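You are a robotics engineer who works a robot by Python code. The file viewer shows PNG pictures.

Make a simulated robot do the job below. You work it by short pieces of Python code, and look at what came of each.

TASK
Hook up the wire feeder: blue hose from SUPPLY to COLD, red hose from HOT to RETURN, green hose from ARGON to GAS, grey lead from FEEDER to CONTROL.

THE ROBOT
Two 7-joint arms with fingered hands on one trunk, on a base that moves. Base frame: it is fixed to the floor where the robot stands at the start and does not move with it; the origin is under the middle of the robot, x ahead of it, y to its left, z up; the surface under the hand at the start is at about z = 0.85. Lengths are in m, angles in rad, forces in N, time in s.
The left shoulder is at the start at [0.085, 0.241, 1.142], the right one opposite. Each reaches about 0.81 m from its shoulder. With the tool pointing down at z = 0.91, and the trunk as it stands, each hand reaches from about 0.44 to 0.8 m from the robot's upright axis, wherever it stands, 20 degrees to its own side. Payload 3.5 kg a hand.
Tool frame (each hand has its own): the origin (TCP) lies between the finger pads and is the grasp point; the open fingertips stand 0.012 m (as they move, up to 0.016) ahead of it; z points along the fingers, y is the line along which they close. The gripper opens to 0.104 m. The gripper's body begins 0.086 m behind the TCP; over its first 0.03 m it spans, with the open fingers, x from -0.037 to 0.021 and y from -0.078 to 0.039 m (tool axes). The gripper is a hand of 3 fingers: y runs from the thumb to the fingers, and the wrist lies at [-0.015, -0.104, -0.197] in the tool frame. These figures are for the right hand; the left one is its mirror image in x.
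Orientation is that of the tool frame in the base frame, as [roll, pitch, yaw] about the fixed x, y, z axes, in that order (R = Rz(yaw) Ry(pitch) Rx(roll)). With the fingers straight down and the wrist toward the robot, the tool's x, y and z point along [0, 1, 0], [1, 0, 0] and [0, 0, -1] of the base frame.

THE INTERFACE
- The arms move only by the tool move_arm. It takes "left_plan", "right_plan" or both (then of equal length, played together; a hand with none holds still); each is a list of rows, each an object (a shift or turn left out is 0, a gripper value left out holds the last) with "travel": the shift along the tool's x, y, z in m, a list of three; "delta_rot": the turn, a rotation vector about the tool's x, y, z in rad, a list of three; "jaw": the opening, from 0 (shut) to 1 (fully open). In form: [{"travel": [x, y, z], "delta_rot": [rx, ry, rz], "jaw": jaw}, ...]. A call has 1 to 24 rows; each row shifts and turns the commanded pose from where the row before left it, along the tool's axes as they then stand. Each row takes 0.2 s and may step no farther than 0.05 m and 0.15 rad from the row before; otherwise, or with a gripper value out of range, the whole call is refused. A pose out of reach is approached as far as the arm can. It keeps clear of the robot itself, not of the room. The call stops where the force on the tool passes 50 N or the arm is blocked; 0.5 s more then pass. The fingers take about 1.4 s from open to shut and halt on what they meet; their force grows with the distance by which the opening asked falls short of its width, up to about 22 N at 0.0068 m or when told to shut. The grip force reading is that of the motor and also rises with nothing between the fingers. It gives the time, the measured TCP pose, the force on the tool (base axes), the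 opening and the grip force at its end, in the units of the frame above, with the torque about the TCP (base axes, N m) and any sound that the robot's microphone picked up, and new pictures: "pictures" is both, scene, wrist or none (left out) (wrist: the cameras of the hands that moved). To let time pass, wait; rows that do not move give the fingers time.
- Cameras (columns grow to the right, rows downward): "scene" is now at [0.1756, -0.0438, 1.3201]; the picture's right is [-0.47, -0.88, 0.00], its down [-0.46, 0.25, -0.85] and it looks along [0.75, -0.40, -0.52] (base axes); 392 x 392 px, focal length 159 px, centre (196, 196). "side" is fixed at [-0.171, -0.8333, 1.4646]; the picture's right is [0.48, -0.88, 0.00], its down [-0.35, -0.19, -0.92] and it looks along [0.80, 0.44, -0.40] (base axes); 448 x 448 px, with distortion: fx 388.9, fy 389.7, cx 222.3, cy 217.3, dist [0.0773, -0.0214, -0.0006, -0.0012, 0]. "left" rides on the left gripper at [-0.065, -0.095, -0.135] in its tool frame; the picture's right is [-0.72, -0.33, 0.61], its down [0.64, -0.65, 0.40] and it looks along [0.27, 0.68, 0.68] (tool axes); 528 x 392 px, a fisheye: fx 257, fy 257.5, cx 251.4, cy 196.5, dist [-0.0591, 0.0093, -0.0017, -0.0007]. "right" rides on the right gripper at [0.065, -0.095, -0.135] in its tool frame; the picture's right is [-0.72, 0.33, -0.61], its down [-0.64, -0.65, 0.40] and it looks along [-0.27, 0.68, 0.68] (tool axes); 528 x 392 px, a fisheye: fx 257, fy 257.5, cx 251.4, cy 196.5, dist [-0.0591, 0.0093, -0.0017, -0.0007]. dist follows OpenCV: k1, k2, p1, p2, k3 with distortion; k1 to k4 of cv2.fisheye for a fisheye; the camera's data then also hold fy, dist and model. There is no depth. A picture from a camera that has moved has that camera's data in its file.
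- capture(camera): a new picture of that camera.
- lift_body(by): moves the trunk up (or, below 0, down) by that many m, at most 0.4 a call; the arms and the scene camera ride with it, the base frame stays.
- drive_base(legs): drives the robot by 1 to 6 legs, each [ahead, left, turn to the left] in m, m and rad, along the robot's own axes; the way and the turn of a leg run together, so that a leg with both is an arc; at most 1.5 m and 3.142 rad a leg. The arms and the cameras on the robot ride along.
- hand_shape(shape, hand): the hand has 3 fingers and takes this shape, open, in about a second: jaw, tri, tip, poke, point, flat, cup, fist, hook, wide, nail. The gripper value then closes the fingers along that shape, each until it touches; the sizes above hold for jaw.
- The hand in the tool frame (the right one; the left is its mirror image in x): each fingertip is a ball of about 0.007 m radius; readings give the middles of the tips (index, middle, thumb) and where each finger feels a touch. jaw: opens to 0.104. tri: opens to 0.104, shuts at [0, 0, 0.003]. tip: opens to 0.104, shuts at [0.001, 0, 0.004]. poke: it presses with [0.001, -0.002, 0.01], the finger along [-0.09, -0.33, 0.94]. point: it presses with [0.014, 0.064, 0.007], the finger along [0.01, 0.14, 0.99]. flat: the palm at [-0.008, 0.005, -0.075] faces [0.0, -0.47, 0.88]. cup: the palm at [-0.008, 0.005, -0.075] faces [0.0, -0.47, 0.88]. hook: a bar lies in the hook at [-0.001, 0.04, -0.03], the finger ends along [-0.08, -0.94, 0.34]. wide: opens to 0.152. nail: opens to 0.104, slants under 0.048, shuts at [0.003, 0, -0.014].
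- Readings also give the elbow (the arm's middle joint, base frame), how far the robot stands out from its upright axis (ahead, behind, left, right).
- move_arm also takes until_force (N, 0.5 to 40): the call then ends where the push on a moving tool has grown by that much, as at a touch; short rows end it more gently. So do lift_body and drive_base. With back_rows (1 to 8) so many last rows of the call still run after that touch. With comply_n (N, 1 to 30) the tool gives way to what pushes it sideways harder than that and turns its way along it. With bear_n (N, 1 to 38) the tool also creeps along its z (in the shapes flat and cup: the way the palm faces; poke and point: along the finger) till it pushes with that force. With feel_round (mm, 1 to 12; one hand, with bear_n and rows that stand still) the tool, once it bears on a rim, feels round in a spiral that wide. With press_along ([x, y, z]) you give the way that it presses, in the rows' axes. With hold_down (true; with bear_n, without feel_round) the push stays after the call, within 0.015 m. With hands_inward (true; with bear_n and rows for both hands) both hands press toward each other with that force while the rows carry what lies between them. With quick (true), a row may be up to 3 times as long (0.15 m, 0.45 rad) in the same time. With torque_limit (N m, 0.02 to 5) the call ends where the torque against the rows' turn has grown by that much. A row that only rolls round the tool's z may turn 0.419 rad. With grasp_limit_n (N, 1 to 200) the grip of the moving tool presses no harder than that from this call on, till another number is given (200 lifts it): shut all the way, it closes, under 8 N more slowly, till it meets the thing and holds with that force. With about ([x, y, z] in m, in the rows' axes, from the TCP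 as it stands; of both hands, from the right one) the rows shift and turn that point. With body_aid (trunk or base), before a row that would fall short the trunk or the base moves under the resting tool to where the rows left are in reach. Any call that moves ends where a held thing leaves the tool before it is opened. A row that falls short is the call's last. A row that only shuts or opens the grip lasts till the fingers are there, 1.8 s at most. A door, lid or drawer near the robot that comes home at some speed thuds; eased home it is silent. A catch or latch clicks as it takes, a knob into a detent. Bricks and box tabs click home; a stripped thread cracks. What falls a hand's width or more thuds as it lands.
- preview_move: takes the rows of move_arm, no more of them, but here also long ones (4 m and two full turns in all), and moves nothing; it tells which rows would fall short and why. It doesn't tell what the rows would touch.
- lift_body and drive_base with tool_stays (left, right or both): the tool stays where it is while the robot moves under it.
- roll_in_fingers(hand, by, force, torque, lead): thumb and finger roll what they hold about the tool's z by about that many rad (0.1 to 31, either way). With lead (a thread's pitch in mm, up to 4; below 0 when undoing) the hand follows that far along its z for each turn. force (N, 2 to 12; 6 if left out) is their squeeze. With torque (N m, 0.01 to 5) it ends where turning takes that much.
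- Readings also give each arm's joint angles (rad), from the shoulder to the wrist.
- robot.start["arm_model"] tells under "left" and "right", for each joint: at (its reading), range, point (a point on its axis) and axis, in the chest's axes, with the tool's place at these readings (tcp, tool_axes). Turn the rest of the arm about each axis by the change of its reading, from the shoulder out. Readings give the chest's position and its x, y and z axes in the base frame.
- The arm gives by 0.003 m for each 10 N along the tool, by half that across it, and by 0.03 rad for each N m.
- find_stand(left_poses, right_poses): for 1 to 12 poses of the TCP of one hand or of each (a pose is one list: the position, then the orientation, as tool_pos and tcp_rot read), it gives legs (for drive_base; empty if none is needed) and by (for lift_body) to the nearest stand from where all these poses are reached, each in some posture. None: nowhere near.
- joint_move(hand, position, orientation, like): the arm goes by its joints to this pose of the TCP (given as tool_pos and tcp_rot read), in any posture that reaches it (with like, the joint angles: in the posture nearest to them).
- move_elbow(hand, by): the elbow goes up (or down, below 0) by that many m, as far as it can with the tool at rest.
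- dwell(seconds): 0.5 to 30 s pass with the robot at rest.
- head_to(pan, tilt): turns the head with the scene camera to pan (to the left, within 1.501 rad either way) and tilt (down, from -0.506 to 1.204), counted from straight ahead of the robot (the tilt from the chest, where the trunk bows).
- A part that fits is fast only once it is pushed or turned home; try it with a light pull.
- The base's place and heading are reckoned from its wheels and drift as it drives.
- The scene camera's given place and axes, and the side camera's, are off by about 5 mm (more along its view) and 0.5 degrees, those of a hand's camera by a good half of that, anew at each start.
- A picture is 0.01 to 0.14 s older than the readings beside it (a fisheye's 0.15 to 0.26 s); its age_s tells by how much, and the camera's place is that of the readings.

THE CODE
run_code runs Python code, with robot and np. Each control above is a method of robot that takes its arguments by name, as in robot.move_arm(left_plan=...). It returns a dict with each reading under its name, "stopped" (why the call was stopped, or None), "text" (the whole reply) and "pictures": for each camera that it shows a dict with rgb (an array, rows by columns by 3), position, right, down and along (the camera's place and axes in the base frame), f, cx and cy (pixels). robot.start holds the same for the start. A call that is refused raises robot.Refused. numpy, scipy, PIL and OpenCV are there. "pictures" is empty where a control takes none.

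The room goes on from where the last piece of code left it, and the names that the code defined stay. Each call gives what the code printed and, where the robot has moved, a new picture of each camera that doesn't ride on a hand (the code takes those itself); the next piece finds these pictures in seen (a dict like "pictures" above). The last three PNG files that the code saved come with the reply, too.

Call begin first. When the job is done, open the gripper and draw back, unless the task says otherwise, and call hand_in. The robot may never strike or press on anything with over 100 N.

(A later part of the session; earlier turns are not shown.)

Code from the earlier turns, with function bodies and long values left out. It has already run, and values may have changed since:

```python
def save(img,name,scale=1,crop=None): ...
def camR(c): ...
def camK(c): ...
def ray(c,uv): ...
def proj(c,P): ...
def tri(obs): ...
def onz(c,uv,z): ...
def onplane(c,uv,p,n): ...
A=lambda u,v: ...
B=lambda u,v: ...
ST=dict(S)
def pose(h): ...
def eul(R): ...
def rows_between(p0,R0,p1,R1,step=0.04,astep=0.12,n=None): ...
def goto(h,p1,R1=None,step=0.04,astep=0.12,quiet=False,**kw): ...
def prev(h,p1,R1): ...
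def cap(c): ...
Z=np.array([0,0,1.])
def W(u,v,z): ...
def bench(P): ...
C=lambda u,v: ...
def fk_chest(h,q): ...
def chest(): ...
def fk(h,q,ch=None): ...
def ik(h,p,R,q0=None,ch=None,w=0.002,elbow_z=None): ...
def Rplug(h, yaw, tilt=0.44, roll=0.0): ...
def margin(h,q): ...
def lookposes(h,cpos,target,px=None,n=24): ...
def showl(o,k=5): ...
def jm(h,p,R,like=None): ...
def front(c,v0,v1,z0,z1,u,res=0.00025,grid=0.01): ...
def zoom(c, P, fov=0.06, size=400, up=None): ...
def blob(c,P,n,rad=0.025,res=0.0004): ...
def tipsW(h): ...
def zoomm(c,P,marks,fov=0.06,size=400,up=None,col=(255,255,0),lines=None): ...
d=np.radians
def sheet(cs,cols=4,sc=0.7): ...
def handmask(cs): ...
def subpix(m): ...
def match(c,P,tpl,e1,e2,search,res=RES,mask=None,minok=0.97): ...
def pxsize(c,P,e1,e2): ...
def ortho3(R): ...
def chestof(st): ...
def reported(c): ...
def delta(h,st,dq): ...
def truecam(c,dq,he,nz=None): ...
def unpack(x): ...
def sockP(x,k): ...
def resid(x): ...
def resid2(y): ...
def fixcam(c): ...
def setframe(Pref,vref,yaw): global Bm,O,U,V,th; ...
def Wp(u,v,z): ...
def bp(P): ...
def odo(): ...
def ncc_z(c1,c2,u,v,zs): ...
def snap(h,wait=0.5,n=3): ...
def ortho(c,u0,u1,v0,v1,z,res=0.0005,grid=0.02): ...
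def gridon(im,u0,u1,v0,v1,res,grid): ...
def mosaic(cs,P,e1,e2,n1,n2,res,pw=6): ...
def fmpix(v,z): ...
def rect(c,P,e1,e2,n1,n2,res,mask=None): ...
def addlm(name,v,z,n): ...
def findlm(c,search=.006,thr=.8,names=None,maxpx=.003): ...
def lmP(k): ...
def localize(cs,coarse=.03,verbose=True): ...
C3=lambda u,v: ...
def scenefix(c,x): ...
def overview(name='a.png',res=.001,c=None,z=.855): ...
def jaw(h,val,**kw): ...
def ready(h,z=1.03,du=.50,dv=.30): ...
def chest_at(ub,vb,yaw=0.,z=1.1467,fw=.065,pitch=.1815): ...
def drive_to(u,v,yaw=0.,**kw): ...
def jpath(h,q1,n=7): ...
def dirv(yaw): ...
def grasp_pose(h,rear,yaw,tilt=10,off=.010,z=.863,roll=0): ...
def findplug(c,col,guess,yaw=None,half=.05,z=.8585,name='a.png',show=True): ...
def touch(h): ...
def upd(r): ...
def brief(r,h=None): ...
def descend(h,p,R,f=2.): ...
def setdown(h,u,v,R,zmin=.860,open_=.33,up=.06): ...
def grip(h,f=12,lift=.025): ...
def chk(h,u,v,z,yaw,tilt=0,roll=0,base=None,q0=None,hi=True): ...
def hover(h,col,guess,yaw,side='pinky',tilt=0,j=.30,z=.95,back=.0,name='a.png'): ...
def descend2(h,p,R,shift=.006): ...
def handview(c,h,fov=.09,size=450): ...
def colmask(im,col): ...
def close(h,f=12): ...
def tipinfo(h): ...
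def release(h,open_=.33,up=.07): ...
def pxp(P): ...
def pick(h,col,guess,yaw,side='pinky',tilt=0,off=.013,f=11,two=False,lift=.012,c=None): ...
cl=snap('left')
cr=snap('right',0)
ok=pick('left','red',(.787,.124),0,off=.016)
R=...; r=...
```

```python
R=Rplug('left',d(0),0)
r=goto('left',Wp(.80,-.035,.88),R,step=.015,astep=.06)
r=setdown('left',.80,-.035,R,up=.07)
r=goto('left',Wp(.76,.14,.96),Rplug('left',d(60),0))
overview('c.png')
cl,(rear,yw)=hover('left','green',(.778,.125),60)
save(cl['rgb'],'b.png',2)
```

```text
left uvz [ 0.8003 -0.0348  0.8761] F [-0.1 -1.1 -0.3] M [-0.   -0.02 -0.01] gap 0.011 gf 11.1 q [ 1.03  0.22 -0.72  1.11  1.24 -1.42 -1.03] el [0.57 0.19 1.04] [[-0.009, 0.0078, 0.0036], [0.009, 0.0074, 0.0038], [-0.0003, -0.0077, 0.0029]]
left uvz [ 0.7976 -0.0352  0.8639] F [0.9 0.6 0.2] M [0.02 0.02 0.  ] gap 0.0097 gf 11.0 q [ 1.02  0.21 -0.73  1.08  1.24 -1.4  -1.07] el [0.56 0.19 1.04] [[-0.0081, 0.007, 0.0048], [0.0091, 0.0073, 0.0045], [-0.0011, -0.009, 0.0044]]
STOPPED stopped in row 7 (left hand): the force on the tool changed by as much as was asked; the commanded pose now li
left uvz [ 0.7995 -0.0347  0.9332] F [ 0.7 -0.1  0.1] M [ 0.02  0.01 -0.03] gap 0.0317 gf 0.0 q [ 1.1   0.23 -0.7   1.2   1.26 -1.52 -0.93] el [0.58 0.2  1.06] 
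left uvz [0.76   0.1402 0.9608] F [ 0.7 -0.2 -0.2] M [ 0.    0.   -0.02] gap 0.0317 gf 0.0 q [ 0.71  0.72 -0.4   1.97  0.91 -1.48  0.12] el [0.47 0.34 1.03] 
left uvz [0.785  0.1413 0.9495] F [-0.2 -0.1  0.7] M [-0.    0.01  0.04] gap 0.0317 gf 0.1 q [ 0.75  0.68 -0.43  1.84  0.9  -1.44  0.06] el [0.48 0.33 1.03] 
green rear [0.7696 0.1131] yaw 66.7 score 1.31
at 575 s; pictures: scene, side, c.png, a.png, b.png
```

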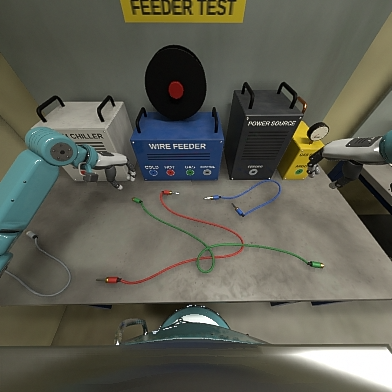

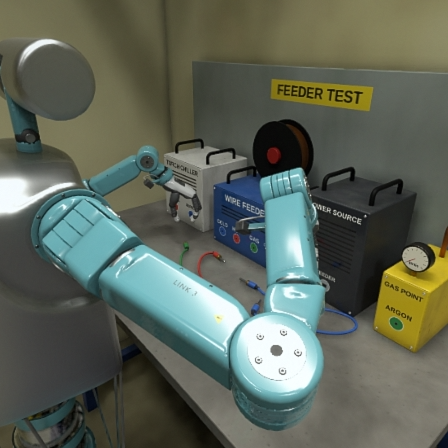

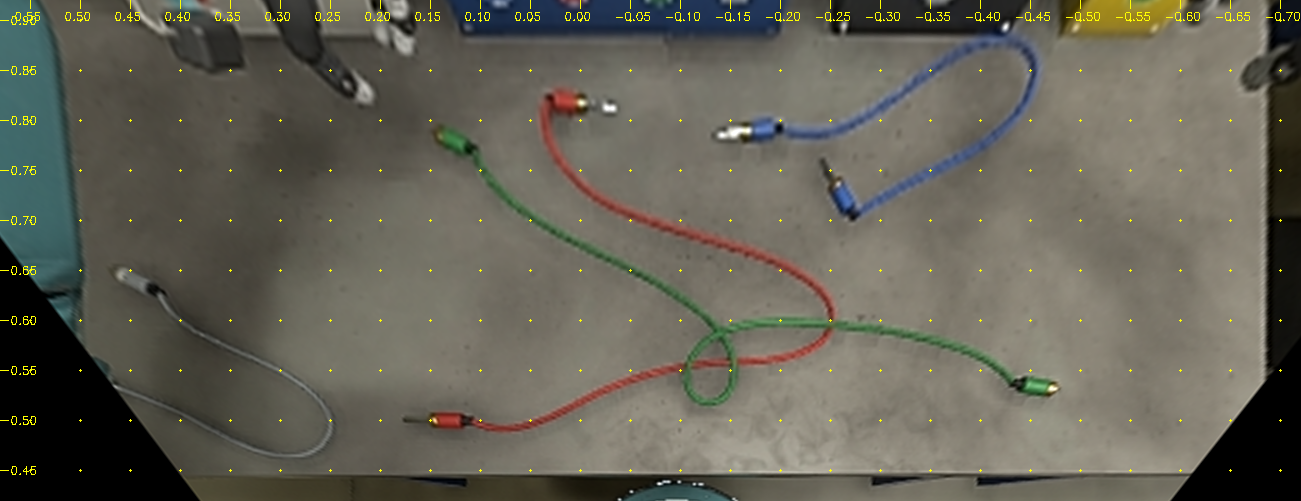

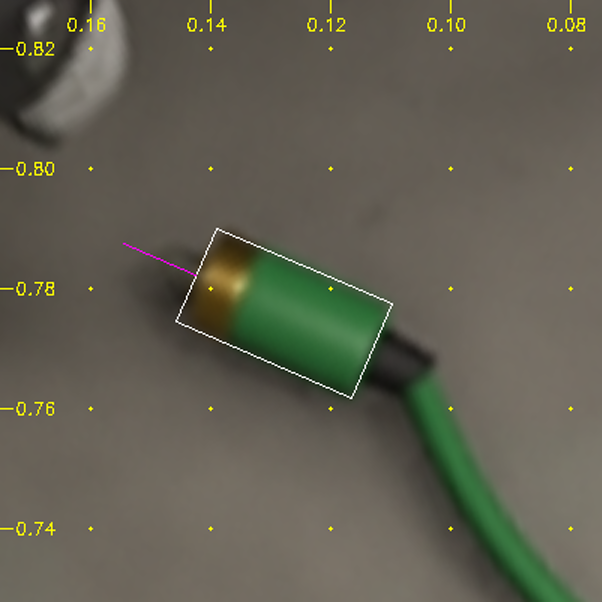

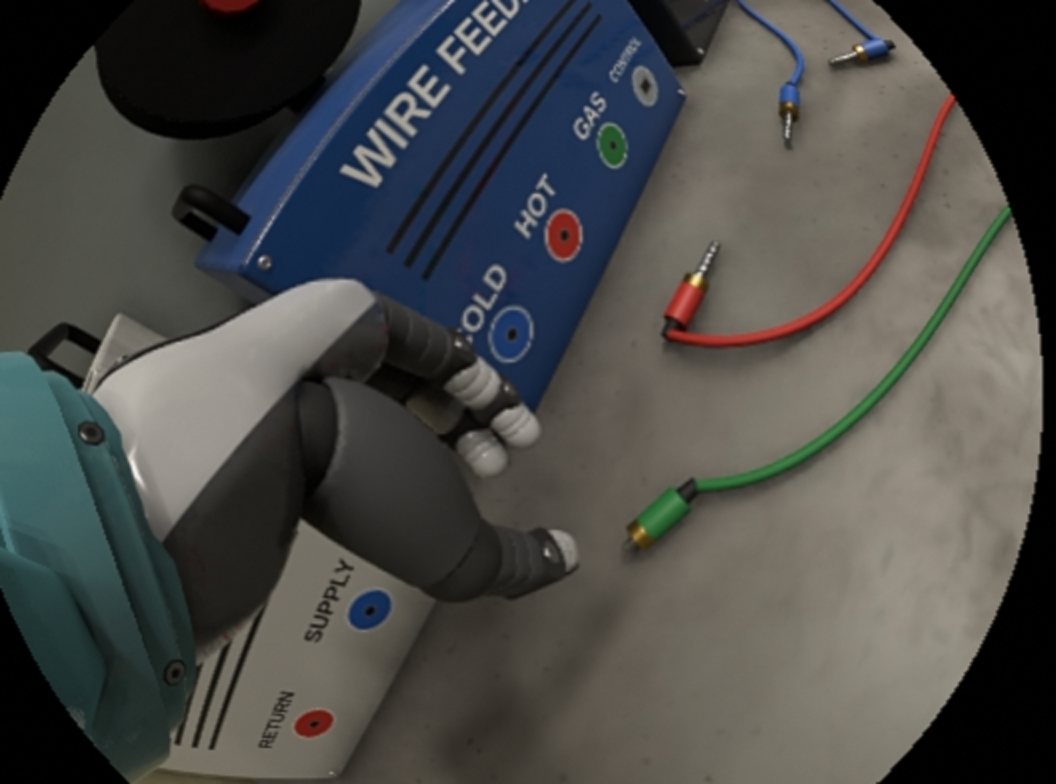

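```python
ok=pick('left','green',(.776,.125),66)
if ok:
    r=goto('left',Wp(.76,.10,.935),Rplug('left',d(45),0),step=.015,astep=.06)
    if not r['stopped']: r=goto('left',Wp(.78,-.02,.94),Rplug('left',d(15),0),step=.02,astep=.06)
    if not r['stopped']: r=goto('left',Wp(.76,-.12,.94),Rplug('left',d(-5),0),step=.02,astep=.06)
    cl=snap('left');save(cl['rgb'],'b.png',2);overview('c.png')
```

```text
left uvz [0.7851 0.1437 0.9504] F [-0.3  0.4 -0.1] M [ 0.03  0.01 -0.01] gap 0.0317 gf 0.2 q [ 0.74  0.67 -0.42  1.88  0.82 -1.45  0.18] el [0.48 0.32 1.03] 
green rear [0.7701 0.1131] yaw 66.2 score 1.32
left uvz [0.7749 0.124  0.8622] F [ 0.4 -0.1  0.4] M [0.02 0.05 0.04] gap 0.0344 gf 0.0 q [ 0.57  0.62 -0.49  1.82  0.68 -1.25  0.16] el [0.45 0.31 0.99] 
STOPPED stopped in row 6 (left hand): the force on the tool changed by as much as was asked; the commanded pose now li
left uvz [0.7749 0.1241 0.8622] F [ 0.  -0.  -0.2] M [ 0.    0.   -0.01] gap 0.01 gf 11.0 q [ 0.57  0.62 -0.49  1.82  0.68 -1.25  0.16] el [0.45 0.31 0.99] [[-0.0098, 0.0055, 0.0038], [0.0092, 0.0056, 0.0045], [0.0008, -0.0093, 0.0028]]
left uvz [0.7747 0.1249 0.8742] F [0.2 0.1 0.8] M [-0.03 -0.01  0.02] gap 0.01 gf 11.3 q [ 0.58  0.63 -0.49  1.85  0.68 -1.28  0.18] el [0.45 0.32 1.  ] [[-0.0091, 0.0062, 0.0039], [0.0094, 0.006, 0.0041], [0.0002, -0.0102, 0.0029]]
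  tips [[-0.0088, 0.0111, 0.0043], [0.0088, 0.0098, 0.004], [-0.0003, -0.0146, 0.0026]]
left uvz [0.761  0.1001 0.9344] F [-0.3 -0.3 -0.2] M [-0.02 -0.03  0.03] gap 0.01 gf 10.5 q [ 0.74  0.66 -0.5   1.87  1.01 -1.4  -0.11] el [0.48 0.33 1.02] [[-0.0093, 0.0061, 0.0036], [0.0094, 0.0059, 0.0036], [-0.0002, -0.0097, 0.0035]]
left uvz [ 0.78   -0.0191  0.941 ] F [-0.2  0.3  0.1] M [ 0.02 -0.02  0.04] gap 0.0091 gf 11.1 q [ 1.    0.36 -0.69  1.52  1.17 -1.45 -0.56] el [0.55 0.23 1.04] [[-0.0091, 0.0055, 0.0041], [0.0089, 0.0065, 0.004], [-0.0002, -0.0095, 0.0031]]
left uvz [ 0.7572 -0.1219  0.9397] F [0.8 0.1 0.3] M [ 0.02 -0.   -0.04] gap 0.0083 gf 11.4 q [ 1.11  0.1  -0.81  1.26  1.24 -1.48 -0.81] el [0.58 0.16 1.06] [[-0.0091, 0.0069, 0.0048], [0.009, 0.006, 0.0042], [0.0001, -0.01, 0.0031]]
at 590 s; pictures: scene, side, a.png, b.png, c.png
```

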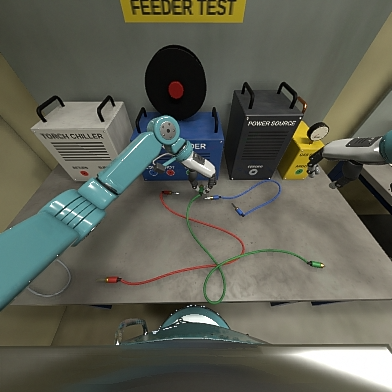

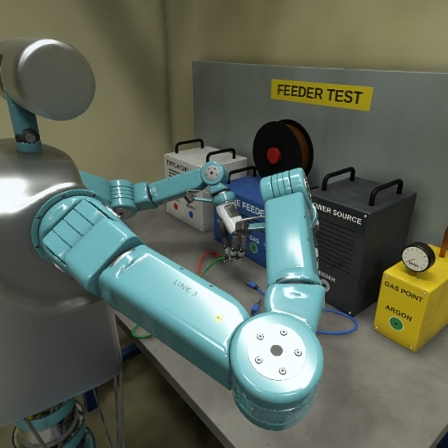

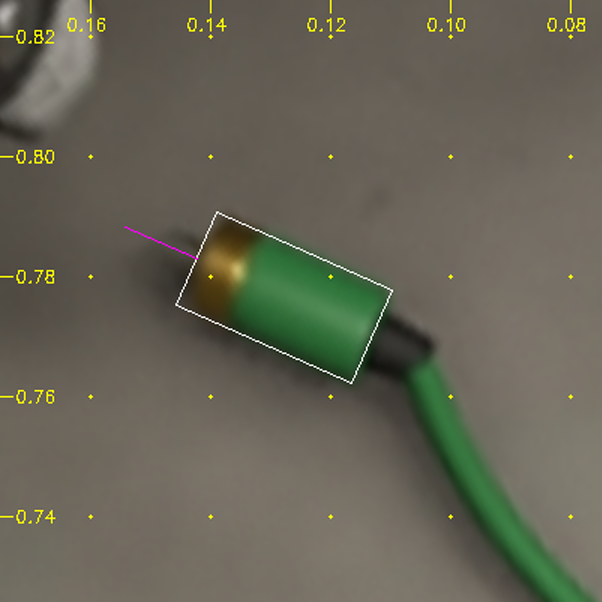

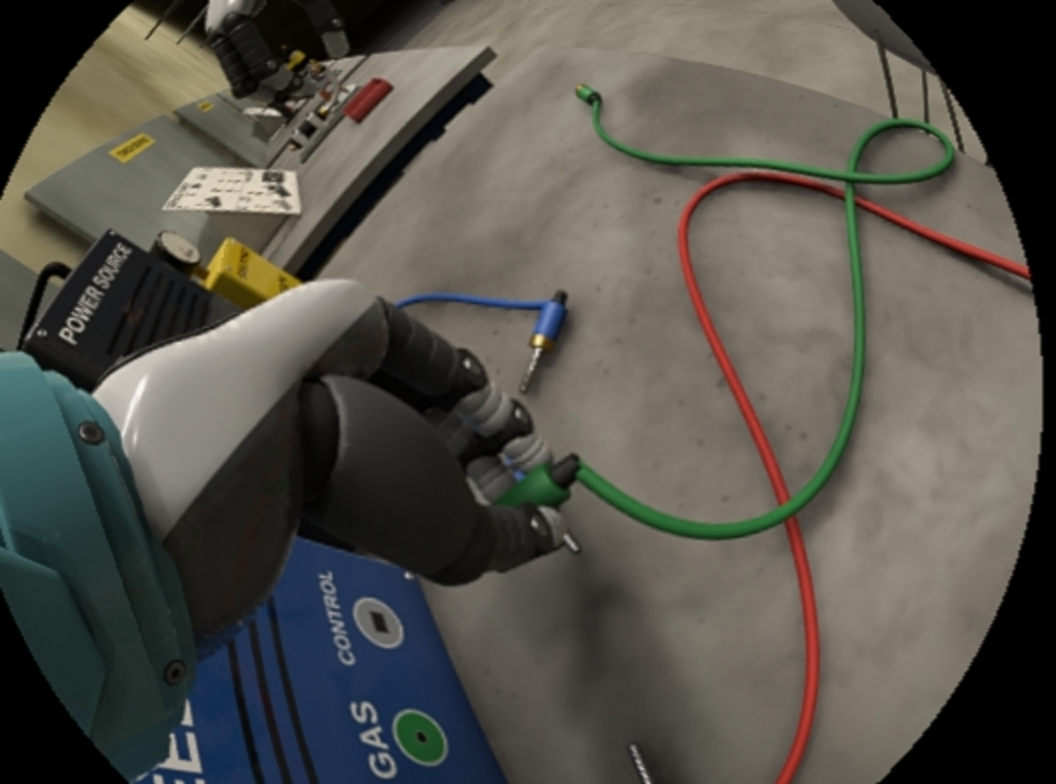

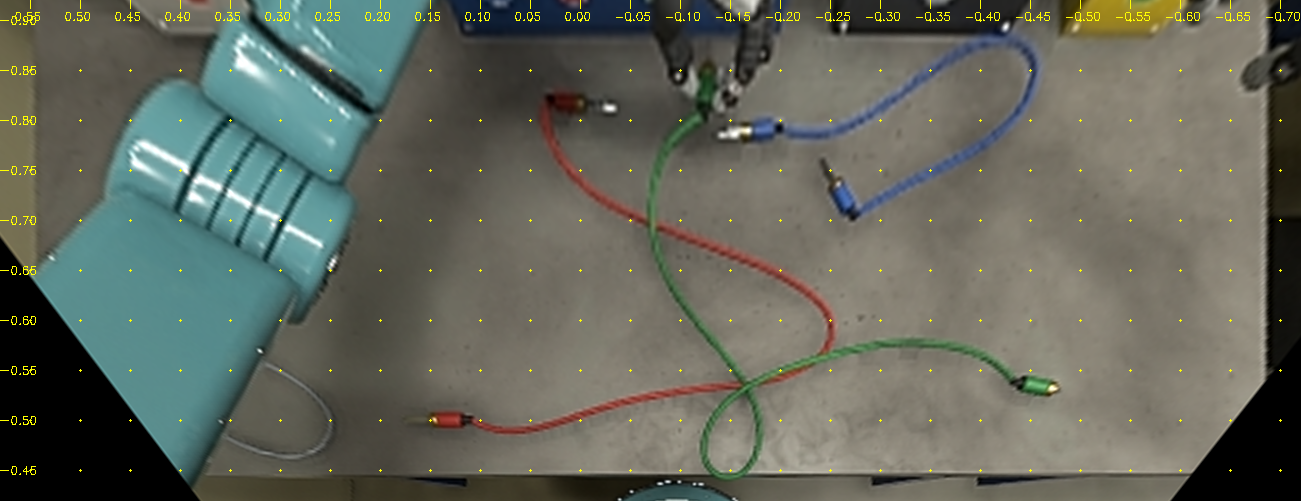

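```python
r=goto('left',Wp(.73,-.17,.925),Rplug('left',d(-15),0),step=.015,astep=.06)
if not r['stopped']:
    r=drive_to(.23,-.33)
    overview('c.png');cl=snap('left');save(cl['rgb'],'b.png',2)
```

```text
left uvz [ 0.7313 -0.168   0.9253] F [ 0.2  0.1 -0.2] M [-0.    0.01 -0.01] gap 0.0082 gf 11.0 q [ 1.11 -0.02 -0.87  1.18  1.25 -1.49 -0.93] el [0.58 0.12 1.06] [[-0.0081, 0.0061, 0.0042], [0.0094, 0.0056, 0.0037], [-0.0002, -0.01, 0.0039]]
left uvz [ 0.7098 -0.4006  0.9248] F [-1.1 -0.4  0. ] M [ 0.   -0.01  0.  ] gap 0.0082 gf 10.8 q [ 1.11 -0.02 -0.86  1.18  1.25 -1.49 -0.93] el [ 0.56 -0.11  1.06] [[-0.0081, 0.0052, 0.0043], [0.0076, 0.0058, 0.0042], [-0.0002, -0.0105, 0.0038]]
right uvz [ 0.6683 -0.6611  1.0577] F [ 0.7 -0.5 -0.9] M [ 0.04 -0.    0.01] gap 0.0347 gf 0.1 q [ 0.74  1.3  -0.33  2.27  1.21 -1.37  0.17] el [ 0.37 -0.85  1.15] 
base [ 0.2269 -0.3231  0.0003]
at 594 s; pictures: scene, side, c.png, b.png
```

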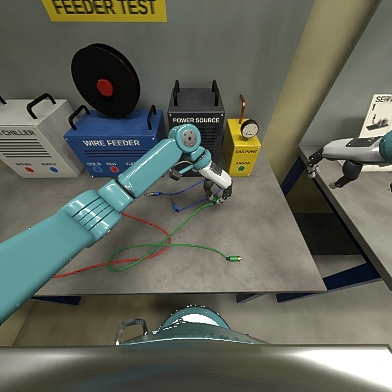

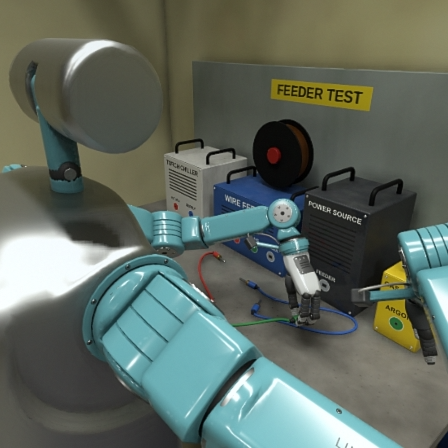

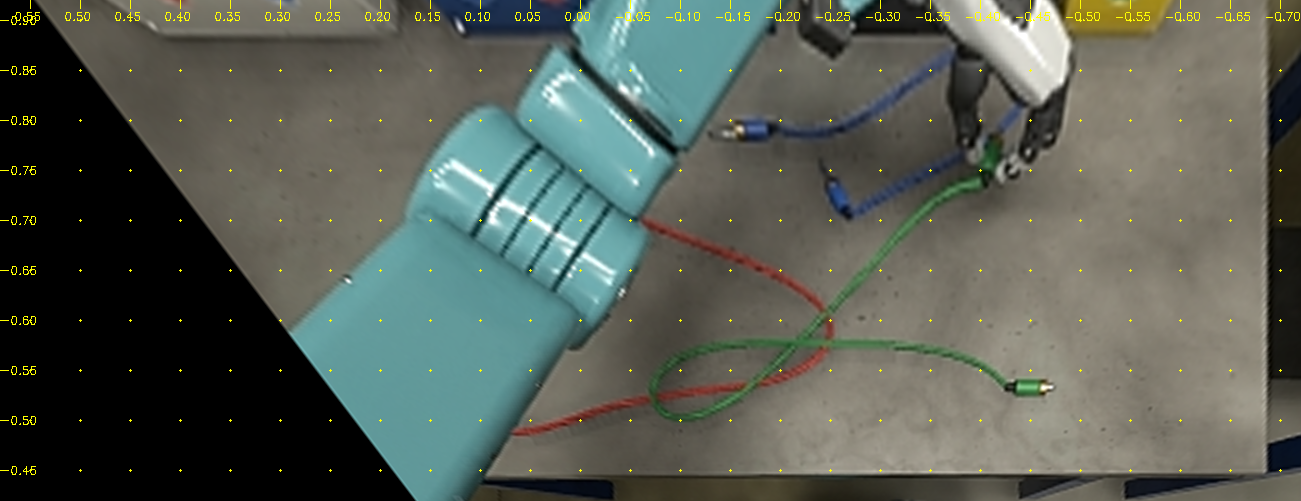

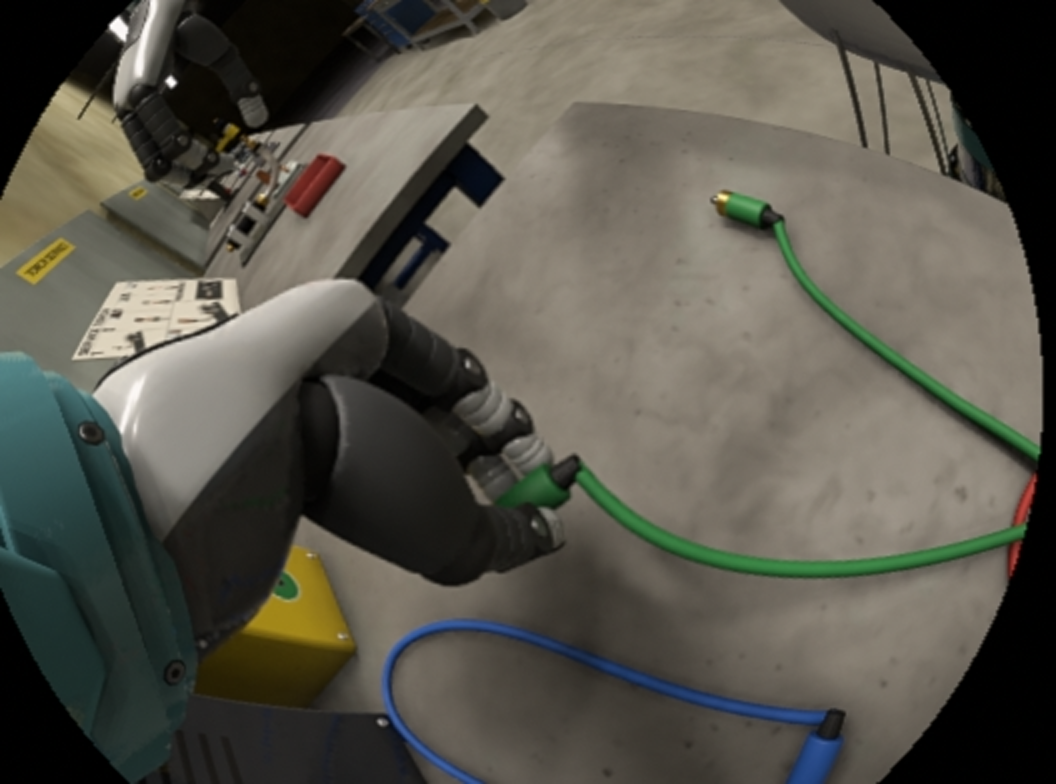

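```python
R=Rplug('left',d(-25),0)
r=goto('left',Wp(.665,-.455,.89),R,step=.015,astep=.06)
r=setdown('left',.665,-.455,R,up=.08)
r=goto('left',Wp(.68,-.25,1.02),Rplug('left',d(20),d(10)))
r=ready('left',z=1.08,du=.46,dv=.34)
cl=snap('left');cr=snap('right',0);localize([cl,cr])
overview('c.png')
```

```text
left uvz [ 0.6649 -0.4566  0.8908] F [-0.4  0.4 -1. ] M [-0.01  0.01 -0.02] gap 0.0082 gf 11.3 q [ 1.25 -0.07 -1.27  1.07  1.56 -1.25 -1.02] el [ 0.57 -0.13  1.09] [[-0.008, 0.006, 0.0039], [0.0079, 0.0059, 0.0034], [0.0013, -0.0097, 0.0033]]
left uvz [ 0.664  -0.4532  0.862 ] F [-0.1 -0.   0.2] M [ 0.01 -0.02  0.01] gap 0.009 gf 10.9 q [ 1.3  -0.07 -1.46  1.02  1.72 -1.12 -1.08] el [ 0.57 -0.14  1.1 ] [[-0.0093, 0.0055, 0.0044], [0.0077, 0.0055, 0.004], [-0.0004, -0.0091, 0.0036]]
STOPPED stopped in row 7 (left hand): the force on the tool changed by as much as was asked; the commanded pose now li
left uvz [ 0.6616 -0.4533  0.9428] F [-0.3  1.1  0.8] M [-0.03 -0.01  0.01] gap 0.0331 gf 0.1 q [ 1.46 -0.01 -1.46  1.19  1.8  -1.16 -0.92] el [ 0.59 -0.11  1.14] 
left uvz [ 0.6829 -0.2502  1.0201] F [-0.6  1.   0.1] M [ 0.   -0.01 -0.01] gap 0.0331 gf 0.1 q [ 1.65  0.77 -1.49  2.08  1.34 -1.    0.09] el [0.53 0.1  1.2 ] 
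left uvz [0.6852 0.0171 1.0786] F [0.1 1.2 1.1] M [-0.03 -0.03 -0.01] gap 0.0331 gf 0.1 q [ 1.73  1.44 -1.37  2.21  1.31 -1.18  0.22] el [0.36 0.21 1.22] 
loc n 18 shift [0.0002 0.003 ] dyaw -0.0011 med px 0.23 sd [0.0003 0.0002 0.0008]
loc n 23 shift [0.0001 0.0001] dyaw -0.0001 med px 0.12 sd [0.0002 0.0002 0.0009]
at 607 s; pictures: scene, side, c.png
```

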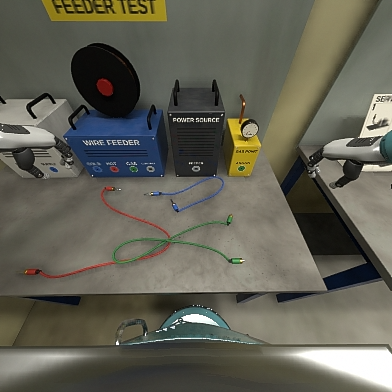

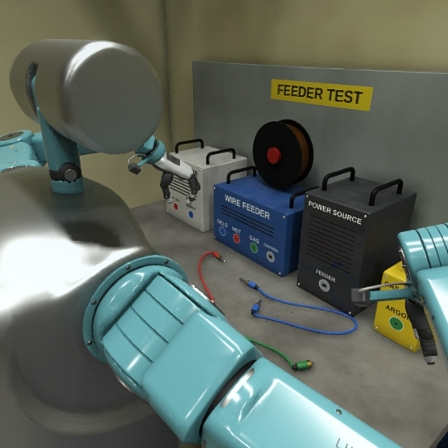

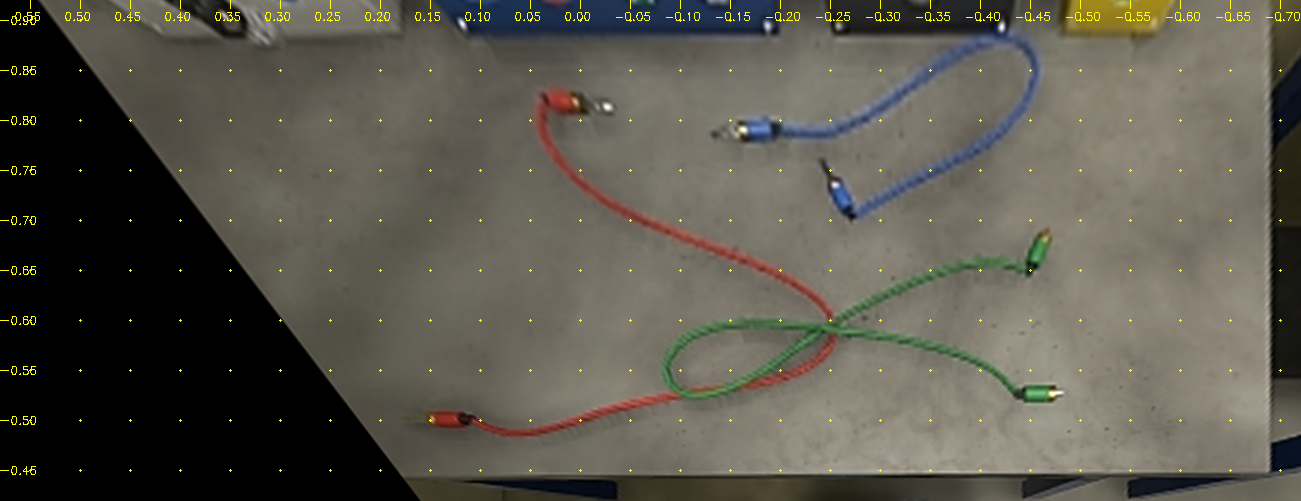

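```python
r=drive_to(.23,-.01)
cl=snap('left');cr=snap('right',0);localize([cl,cr])
chk('right',.818,.015,.864,-97,q0=ST['right_joint angles']);chk('right',.565,.14,.864,20,q0=ST['right_joint angles'])
r=goto('right',Wp(.74,-.12,1.0),Rplug('right',d(-80),0))
cr,(rear,yw)=hover('right','red',(.818,.015),-97)
save(cr['rgb'],'b.png',2)
```

```text
left uvz [0.6892 0.3274 1.0779] F [ 0.4  0.7 -0.4] M [0.01 0.02 0.01] gap 0.0331 gf 0.1 q [ 1.73  1.44 -1.37  2.21  1.31 -1.18  0.22] el [0.37 0.52 1.22] 
right uvz [ 0.6742 -0.3478  1.0605] F [0.2 1.2 1.1] M [-0.04 -0.01 -0.05] gap 0.0347 gf 0.0 q [ 0.74  1.3  -0.33  2.27  1.21 -1.38  0.17] el [ 0.37 -0.54  1.15] 
base [ 0.2325 -0.0161 -0.0045]
loc n 14 shift [-0.0011 -0.0019] dyaw 0.0025 med px 0.12 sd [0.0003 0.0002 0.0014]
loc n 23 shift [-0.  0.] dyaw 0.0001 med px 0.12 sd [0.0002 0.0002 0.0012]
right (0.818, 0.015, 0.864, -97) base None q [ 1.02 -0.09 -1.01  1.17  0.13 -1.43  1.07] err 0.000 0.000 marg 0.32 el [ 0.54 -0.2   1.03]
right (0.565, 0.14, 0.864, 20) base None q [ 0.9  -0.07 -1.16  1.51  1.09 -1.34 -0.65] err 0.000 0.000 marg 0.33 el [ 0.51 -0.21  1.  ]
right uvz [ 0.738  -0.1205  1.0035] F [0.1 0.2 0.5] M [-0.01 -0.04  0.01] gap 0.0347 gf 0.1 q [ 1.05  0.45 -0.82  2.03  0.6  -1.77  0.82] el [ 0.53 -0.36  1.06] 
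right uvz [ 0.82  -0.001  0.948] F [-0.4  0.5 -1. ] M [-0.01 -0.01  0.02] gap 0.0347 gf 0.0 q [ 1.19  0.01 -1.05  1.35  0.33 -1.61  1.1 ] el [ 0.56 -0.23  1.08] 
red rear [0.8161 0.0242] yaw -98.2 score 1.27
at 613 s; pictures: scene, side, a.png, b.png
```

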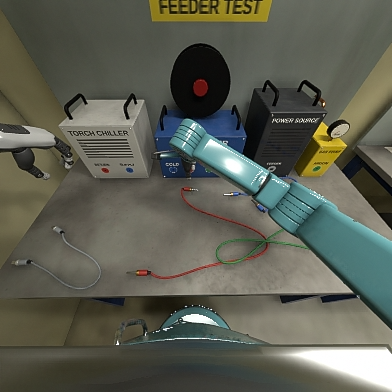

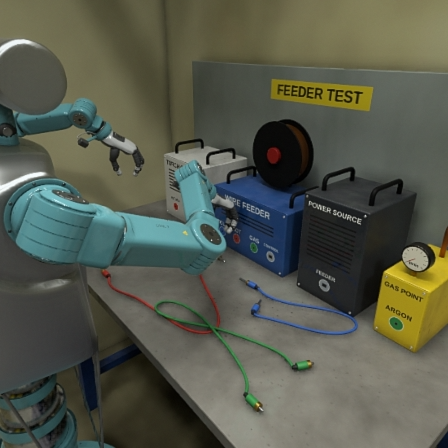

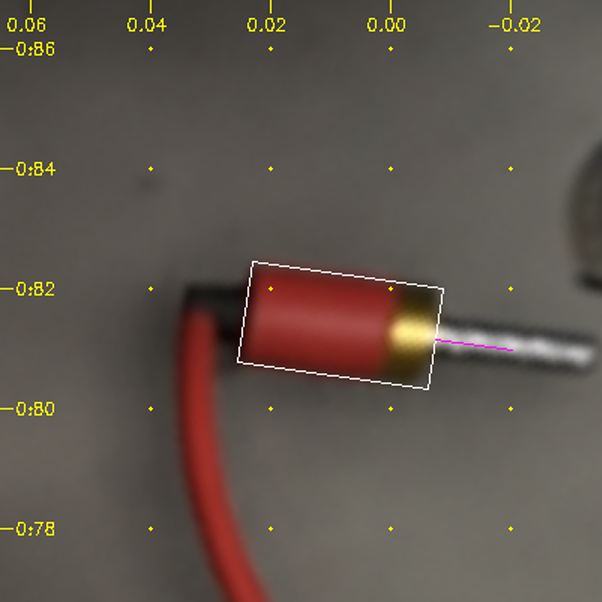

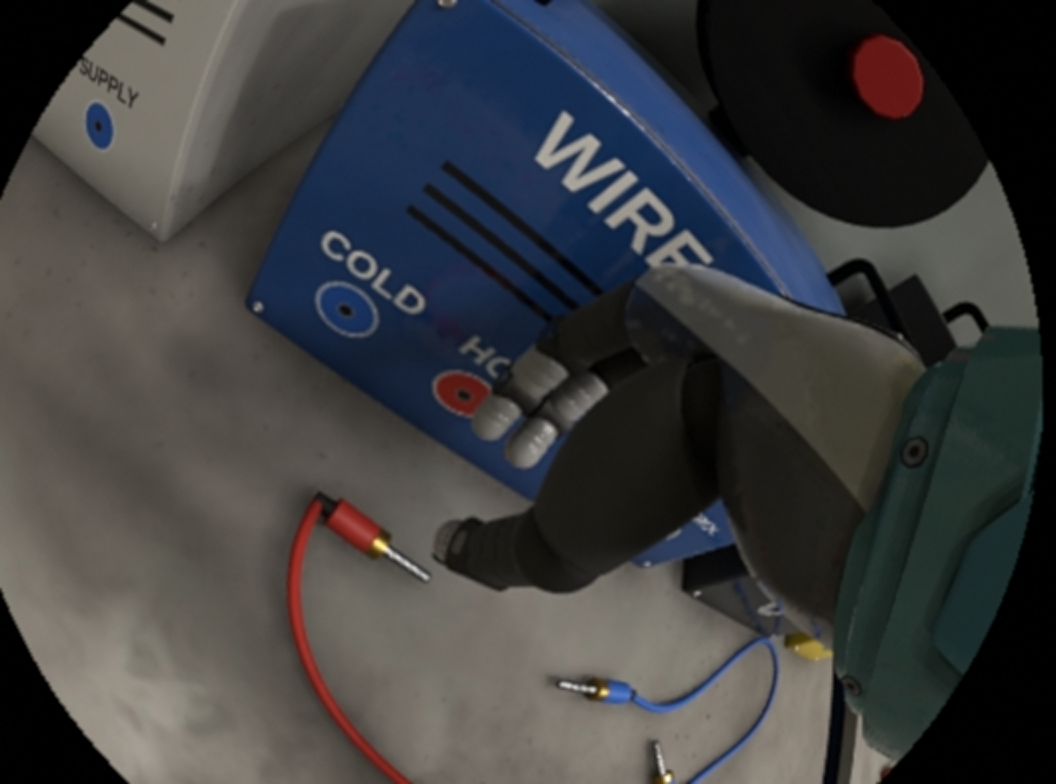

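```python
def take(h,rear,yw,side='pinky',tilt=0,off=.013,f=11,two=False,lift=.012):
    R=Rplug(h,d(yw if side=='pinky' else yw-180),d(tilt));p=Wp(rear[0],rear[1],.8625)+dirv(yw)*off
    r=(descend2 if two else descend)(h,p,R)
    if ST[h+'_tool_pos'][2]>.8642+tilt*.00015: print('TOO HIGH');return False
    close(h,f);p0,_=pose(h);goto(h,p0+Z*lift,R,step=.004);tipinfo(h);return True
def carry(h,wps,step=.015):
    for u,v,z,yw,*tl in wps:
        R=Rplug(h,d(yw),d(tl[0] if tl else 0));r=goto(h,Wp(u,v,z),R,step=step,astep=.06)
        if r['stopped'] or any('out of reach' in k for k in r): return None
    return R
if take('right',rear,yw,off=.014):
    R=carry('right',[(.78,.04,.88,-60),(.70,.11,.88,-15),(.60,.155,.88,15)])
    overview('c.png');cr=snap('right');save(cr['rgb'],'b.png',2)
```

```text
right uvz [0.8134 0.0098 0.8634] F [0.1 0.4 0.3] M [-0.02  0.    0.03] gap 0.0347 gf 0.0 q [ 1.06 -0.03 -1.12  1.21  0.22 -1.45  1.17] el [ 0.54 -0.22  1.04] [None, None, [0.0033, -0.0291, 0.0116]]
STOPPED stopped in row 8 (right hand): the force on the tool changed by as much as was asked; the commanded pose now l
right uvz [0.8136 0.01   0.8635] F [0.2 0.2 1. ] M [0.03 0.02 0.  ] gap 0.0109 gf 11.4 q [ 1.06 -0.03 -1.12  1.21  0.22 -1.45  1.17] el [ 0.54 -0.22  1.04] [[0.0079, 0.007, 0.0048], [-0.0075, 0.0081, 0.003], [-0.0002, -0.0092, 0.0028]]
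right uvz [0.8131 0.0079 0.8756] F [-1.1 -0.2 -0.4] M [ 0.04 -0.04  0.03] gap 0.0115 gf 10.8 q [ 1.11 -0.02 -1.16  1.23  0.28 -1.47  1.2 ] el [ 0.56 -0.22  1.05] [[0.0074, 0.0073, 0.0042], [-0.0081, 0.0068, 0.003], [0.0015, -0.009, 0.0026]]
  tips [[0.008, 0.0116, 0.0044], [-0.0071, 0.0126, 0.0032], [0.0006, -0.0136, 0.0026]]
right uvz [0.7813 0.0419 0.8794] F [ 1.   0.3 -0.7] M [0. 0. 0.] gap 0.0115 gf 10.8 q [ 1.12  0.12 -1.21  1.4   0.58 -1.18  0.65] el [ 0.56 -0.26  1.05] [[0.008, 0.0066, 0.0043], [-0.0078, 0.0062, 0.0029], [0.0012, -0.0085, 0.0032]]
right uvz [0.6993 0.1081 0.8789] F [ 0.2 -0.6 -0.5] M [ 0.    0.   -0.04] gap 0.0115 gf 10.8 q [ 1.17  0.06 -1.29  1.37  1.08 -1.04 -0.13] el [ 0.56 -0.24  1.06] [[0.0077, 0.0068, 0.0042], [-0.0084, 0.0083, 0.0027], [0.001, -0.0093, 0.0029]]
right uvz [0.5988 0.156  0.8797] F [-0.1 -0.7  0.2] M [0.03 0.   0.03] gap 0.0109 gf 10.9 q [ 1.19 -0.06 -1.4   1.38  1.36 -1.08 -0.55] el [ 0.56 -0.21  1.07] [[0.0089, 0.0061, 0.0041], [-0.0093, 0.0067, 0.003], [0.0015, -0.0089, 0.0031]]
at 630 s; pictures: scene, side, c.png, b.png
```

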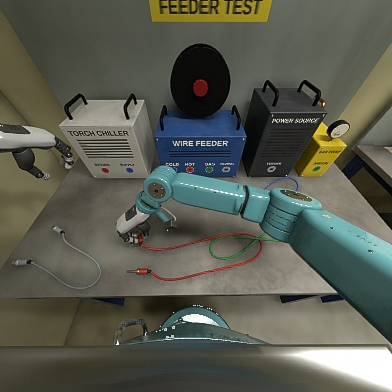

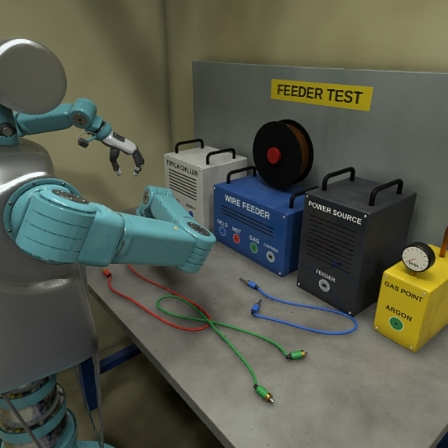

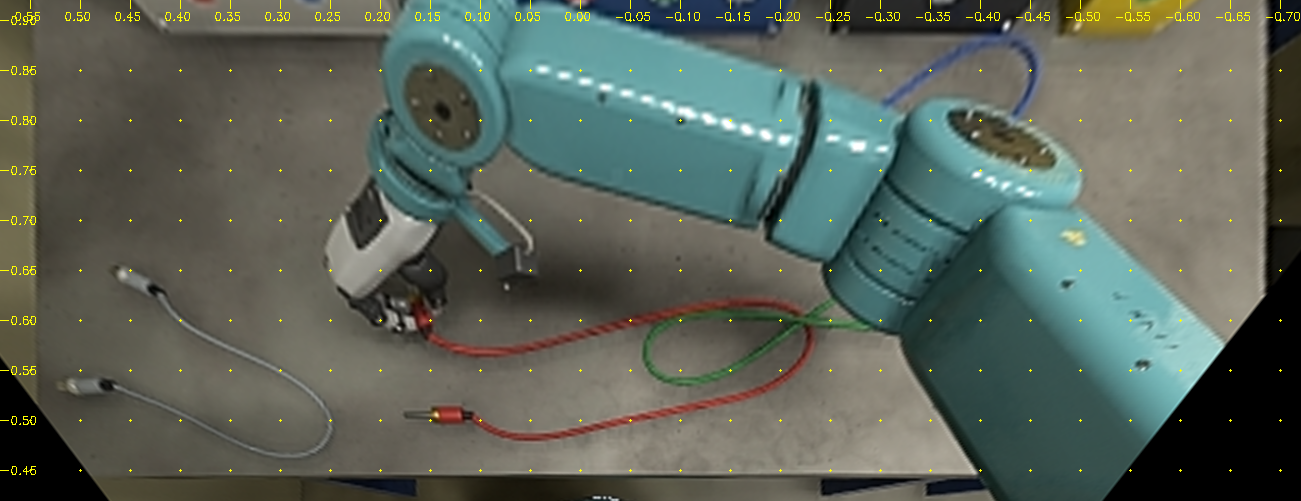

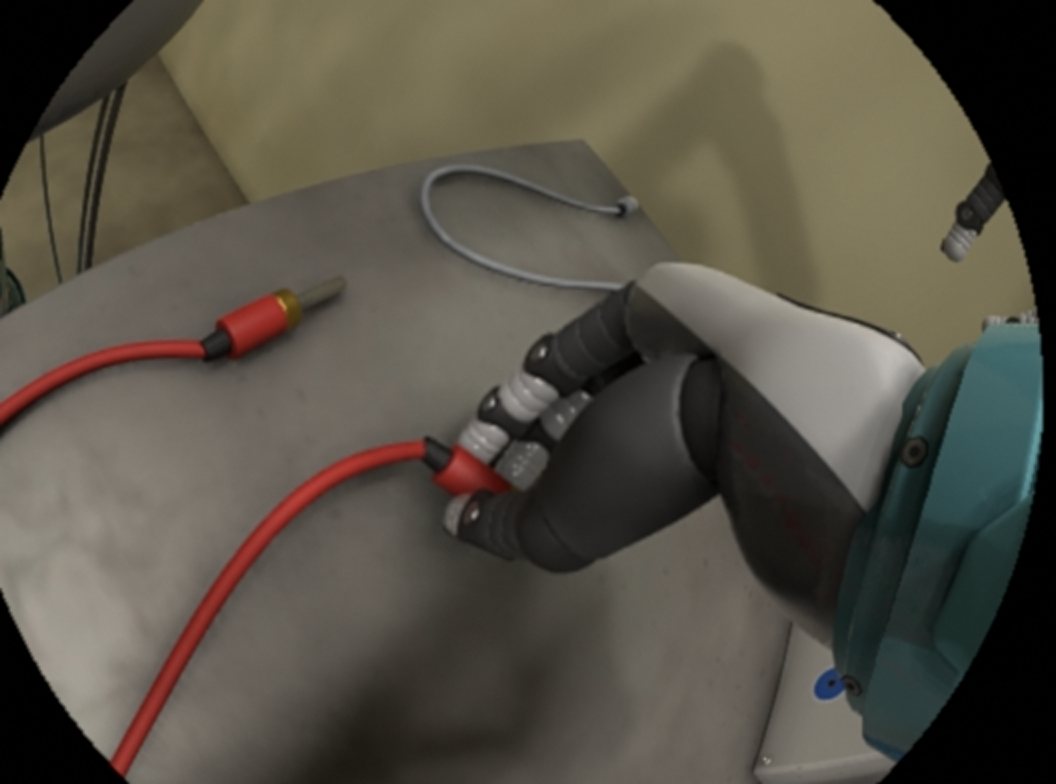

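```python
R=carry('right',[(.575,.175,.878,28)])
r=setdown('right',.575,.175,R,up=.08)
r=goto('right',Wp(.66,-.12,1.03),Rplug('right',d(-20),d(10)))
r=ready('right',z=1.08,du=.46,dv=.34)
overview('c.png')
r=drive_to(.24,-.27)
cl=snap('left');cr=snap('right',0);localize([cl,cr])
cl,(rear,yw)=hover('left','blue',(.725,-.26),25)
save(cl['rgb'],'b.png',2)
```

```text
right uvz [0.5764 0.1749 0.8792] F [ 0.6 -0.4 -0.3] M [-0.   -0.02  0.  ] gap 0.0109 gf 11.1 q [ 1.27 -0.15 -1.51  1.27  1.56 -1.07 -0.77] el [ 0.57 -0.18  1.09] [[0.0091, 0.0072, 0.0045], [-0.0091, 0.0072, 0.0029], [0.0011, -0.0103, 0.0029]]
right uvz [0.5748 0.1752 0.863 ] F [ 0.  -0.5  0.1] M [ 0.04 -0.    0.02] gap 0.0105 gf 11.4 q [ 1.24 -0.16 -1.52  1.24  1.55 -1.06 -0.8 ] el [ 0.56 -0.18  1.08] [[0.008, 0.0062, 0.0036], [-0.0096, 0.0065, 0.0034], [0.0005, -0.0096, 0.0033]]
STOPPED stopped in row 7 (right hand): the force on the tool changed by as much as was asked; the commanded pose now l
right uvz [0.5747 0.175  0.9435] F [ 1.1 -1.4  0.2] M [0.   0.   0.02] gap 0.0336 gf 0.1 q [ 1.41 -0.14 -1.47  1.36  1.65 -1.12 -0.67] el [ 0.58 -0.18  1.13] 
right uvz [ 0.6632 -0.1221  1.0281] F [ 0.1  0.6 -0.1] M [-0.04  0.03  0.01] gap 0.0335 gf 0.0 q [ 1.61  0.9  -1.42  2.2   1.39 -1.04  0.04] el [ 0.5  -0.47  1.19] 
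right uvz [ 0.6924 -0.3533  1.0786] F [ 0.3 -0.8 -0.4] M [-0.02 -0.04 -0.02] gap 0.0335 gf 0.0 q [ 1.67  1.41 -1.31  2.18  1.32 -1.19  0.21] el [ 0.37 -0.55  1.21] 
left uvz [0.6967 0.0714 1.0789] F [-0.8  0.3 -0.4] M [0.03 0.01 0.03] gap 0.0331 gf 0.1 q [ 1.73  1.44 -1.37  2.21  1.31 -1.18  0.22] el [0.38 0.26 1.22] 
right uvz [ 0.7015 -0.6106  1.0781] F [0.2 0.5 1.1] M [-0.02 -0.01 -0.01] gap 0.0335 gf 0.0 q [ 1.67  1.41 -1.31  2.18  1.32 -1.19  0.21] el [ 0.38 -0.81  1.21] 
base [ 0.2411 -0.2695 -0.0041]
loc n 18 shift [0.0007 0.0032] dyaw 0.0012 med px 0.18 sd [0.0003 0.0002 0.0008]
loc n 26 shift [-0.0002  0.    ] dyaw 0.0004 med px 0.16 sd [0.0002 0.0002 0.0009]
left uvz [ 0.7423 -0.2503  0.9504] F [-0.3  0.1  0.2] M [-0.02  0.    0.01] gap 0.0331 gf 0.0 q [ 1.49  0.53 -1.49  1.69  1.37 -0.92  0.03] el [0.57 0.1  1.15] 
blue rear [ 0.7083 -0.267 ] yaw 30.4 score 1.30
at 648 s; pictures: scene, side, c.png, a.png, b.png
```

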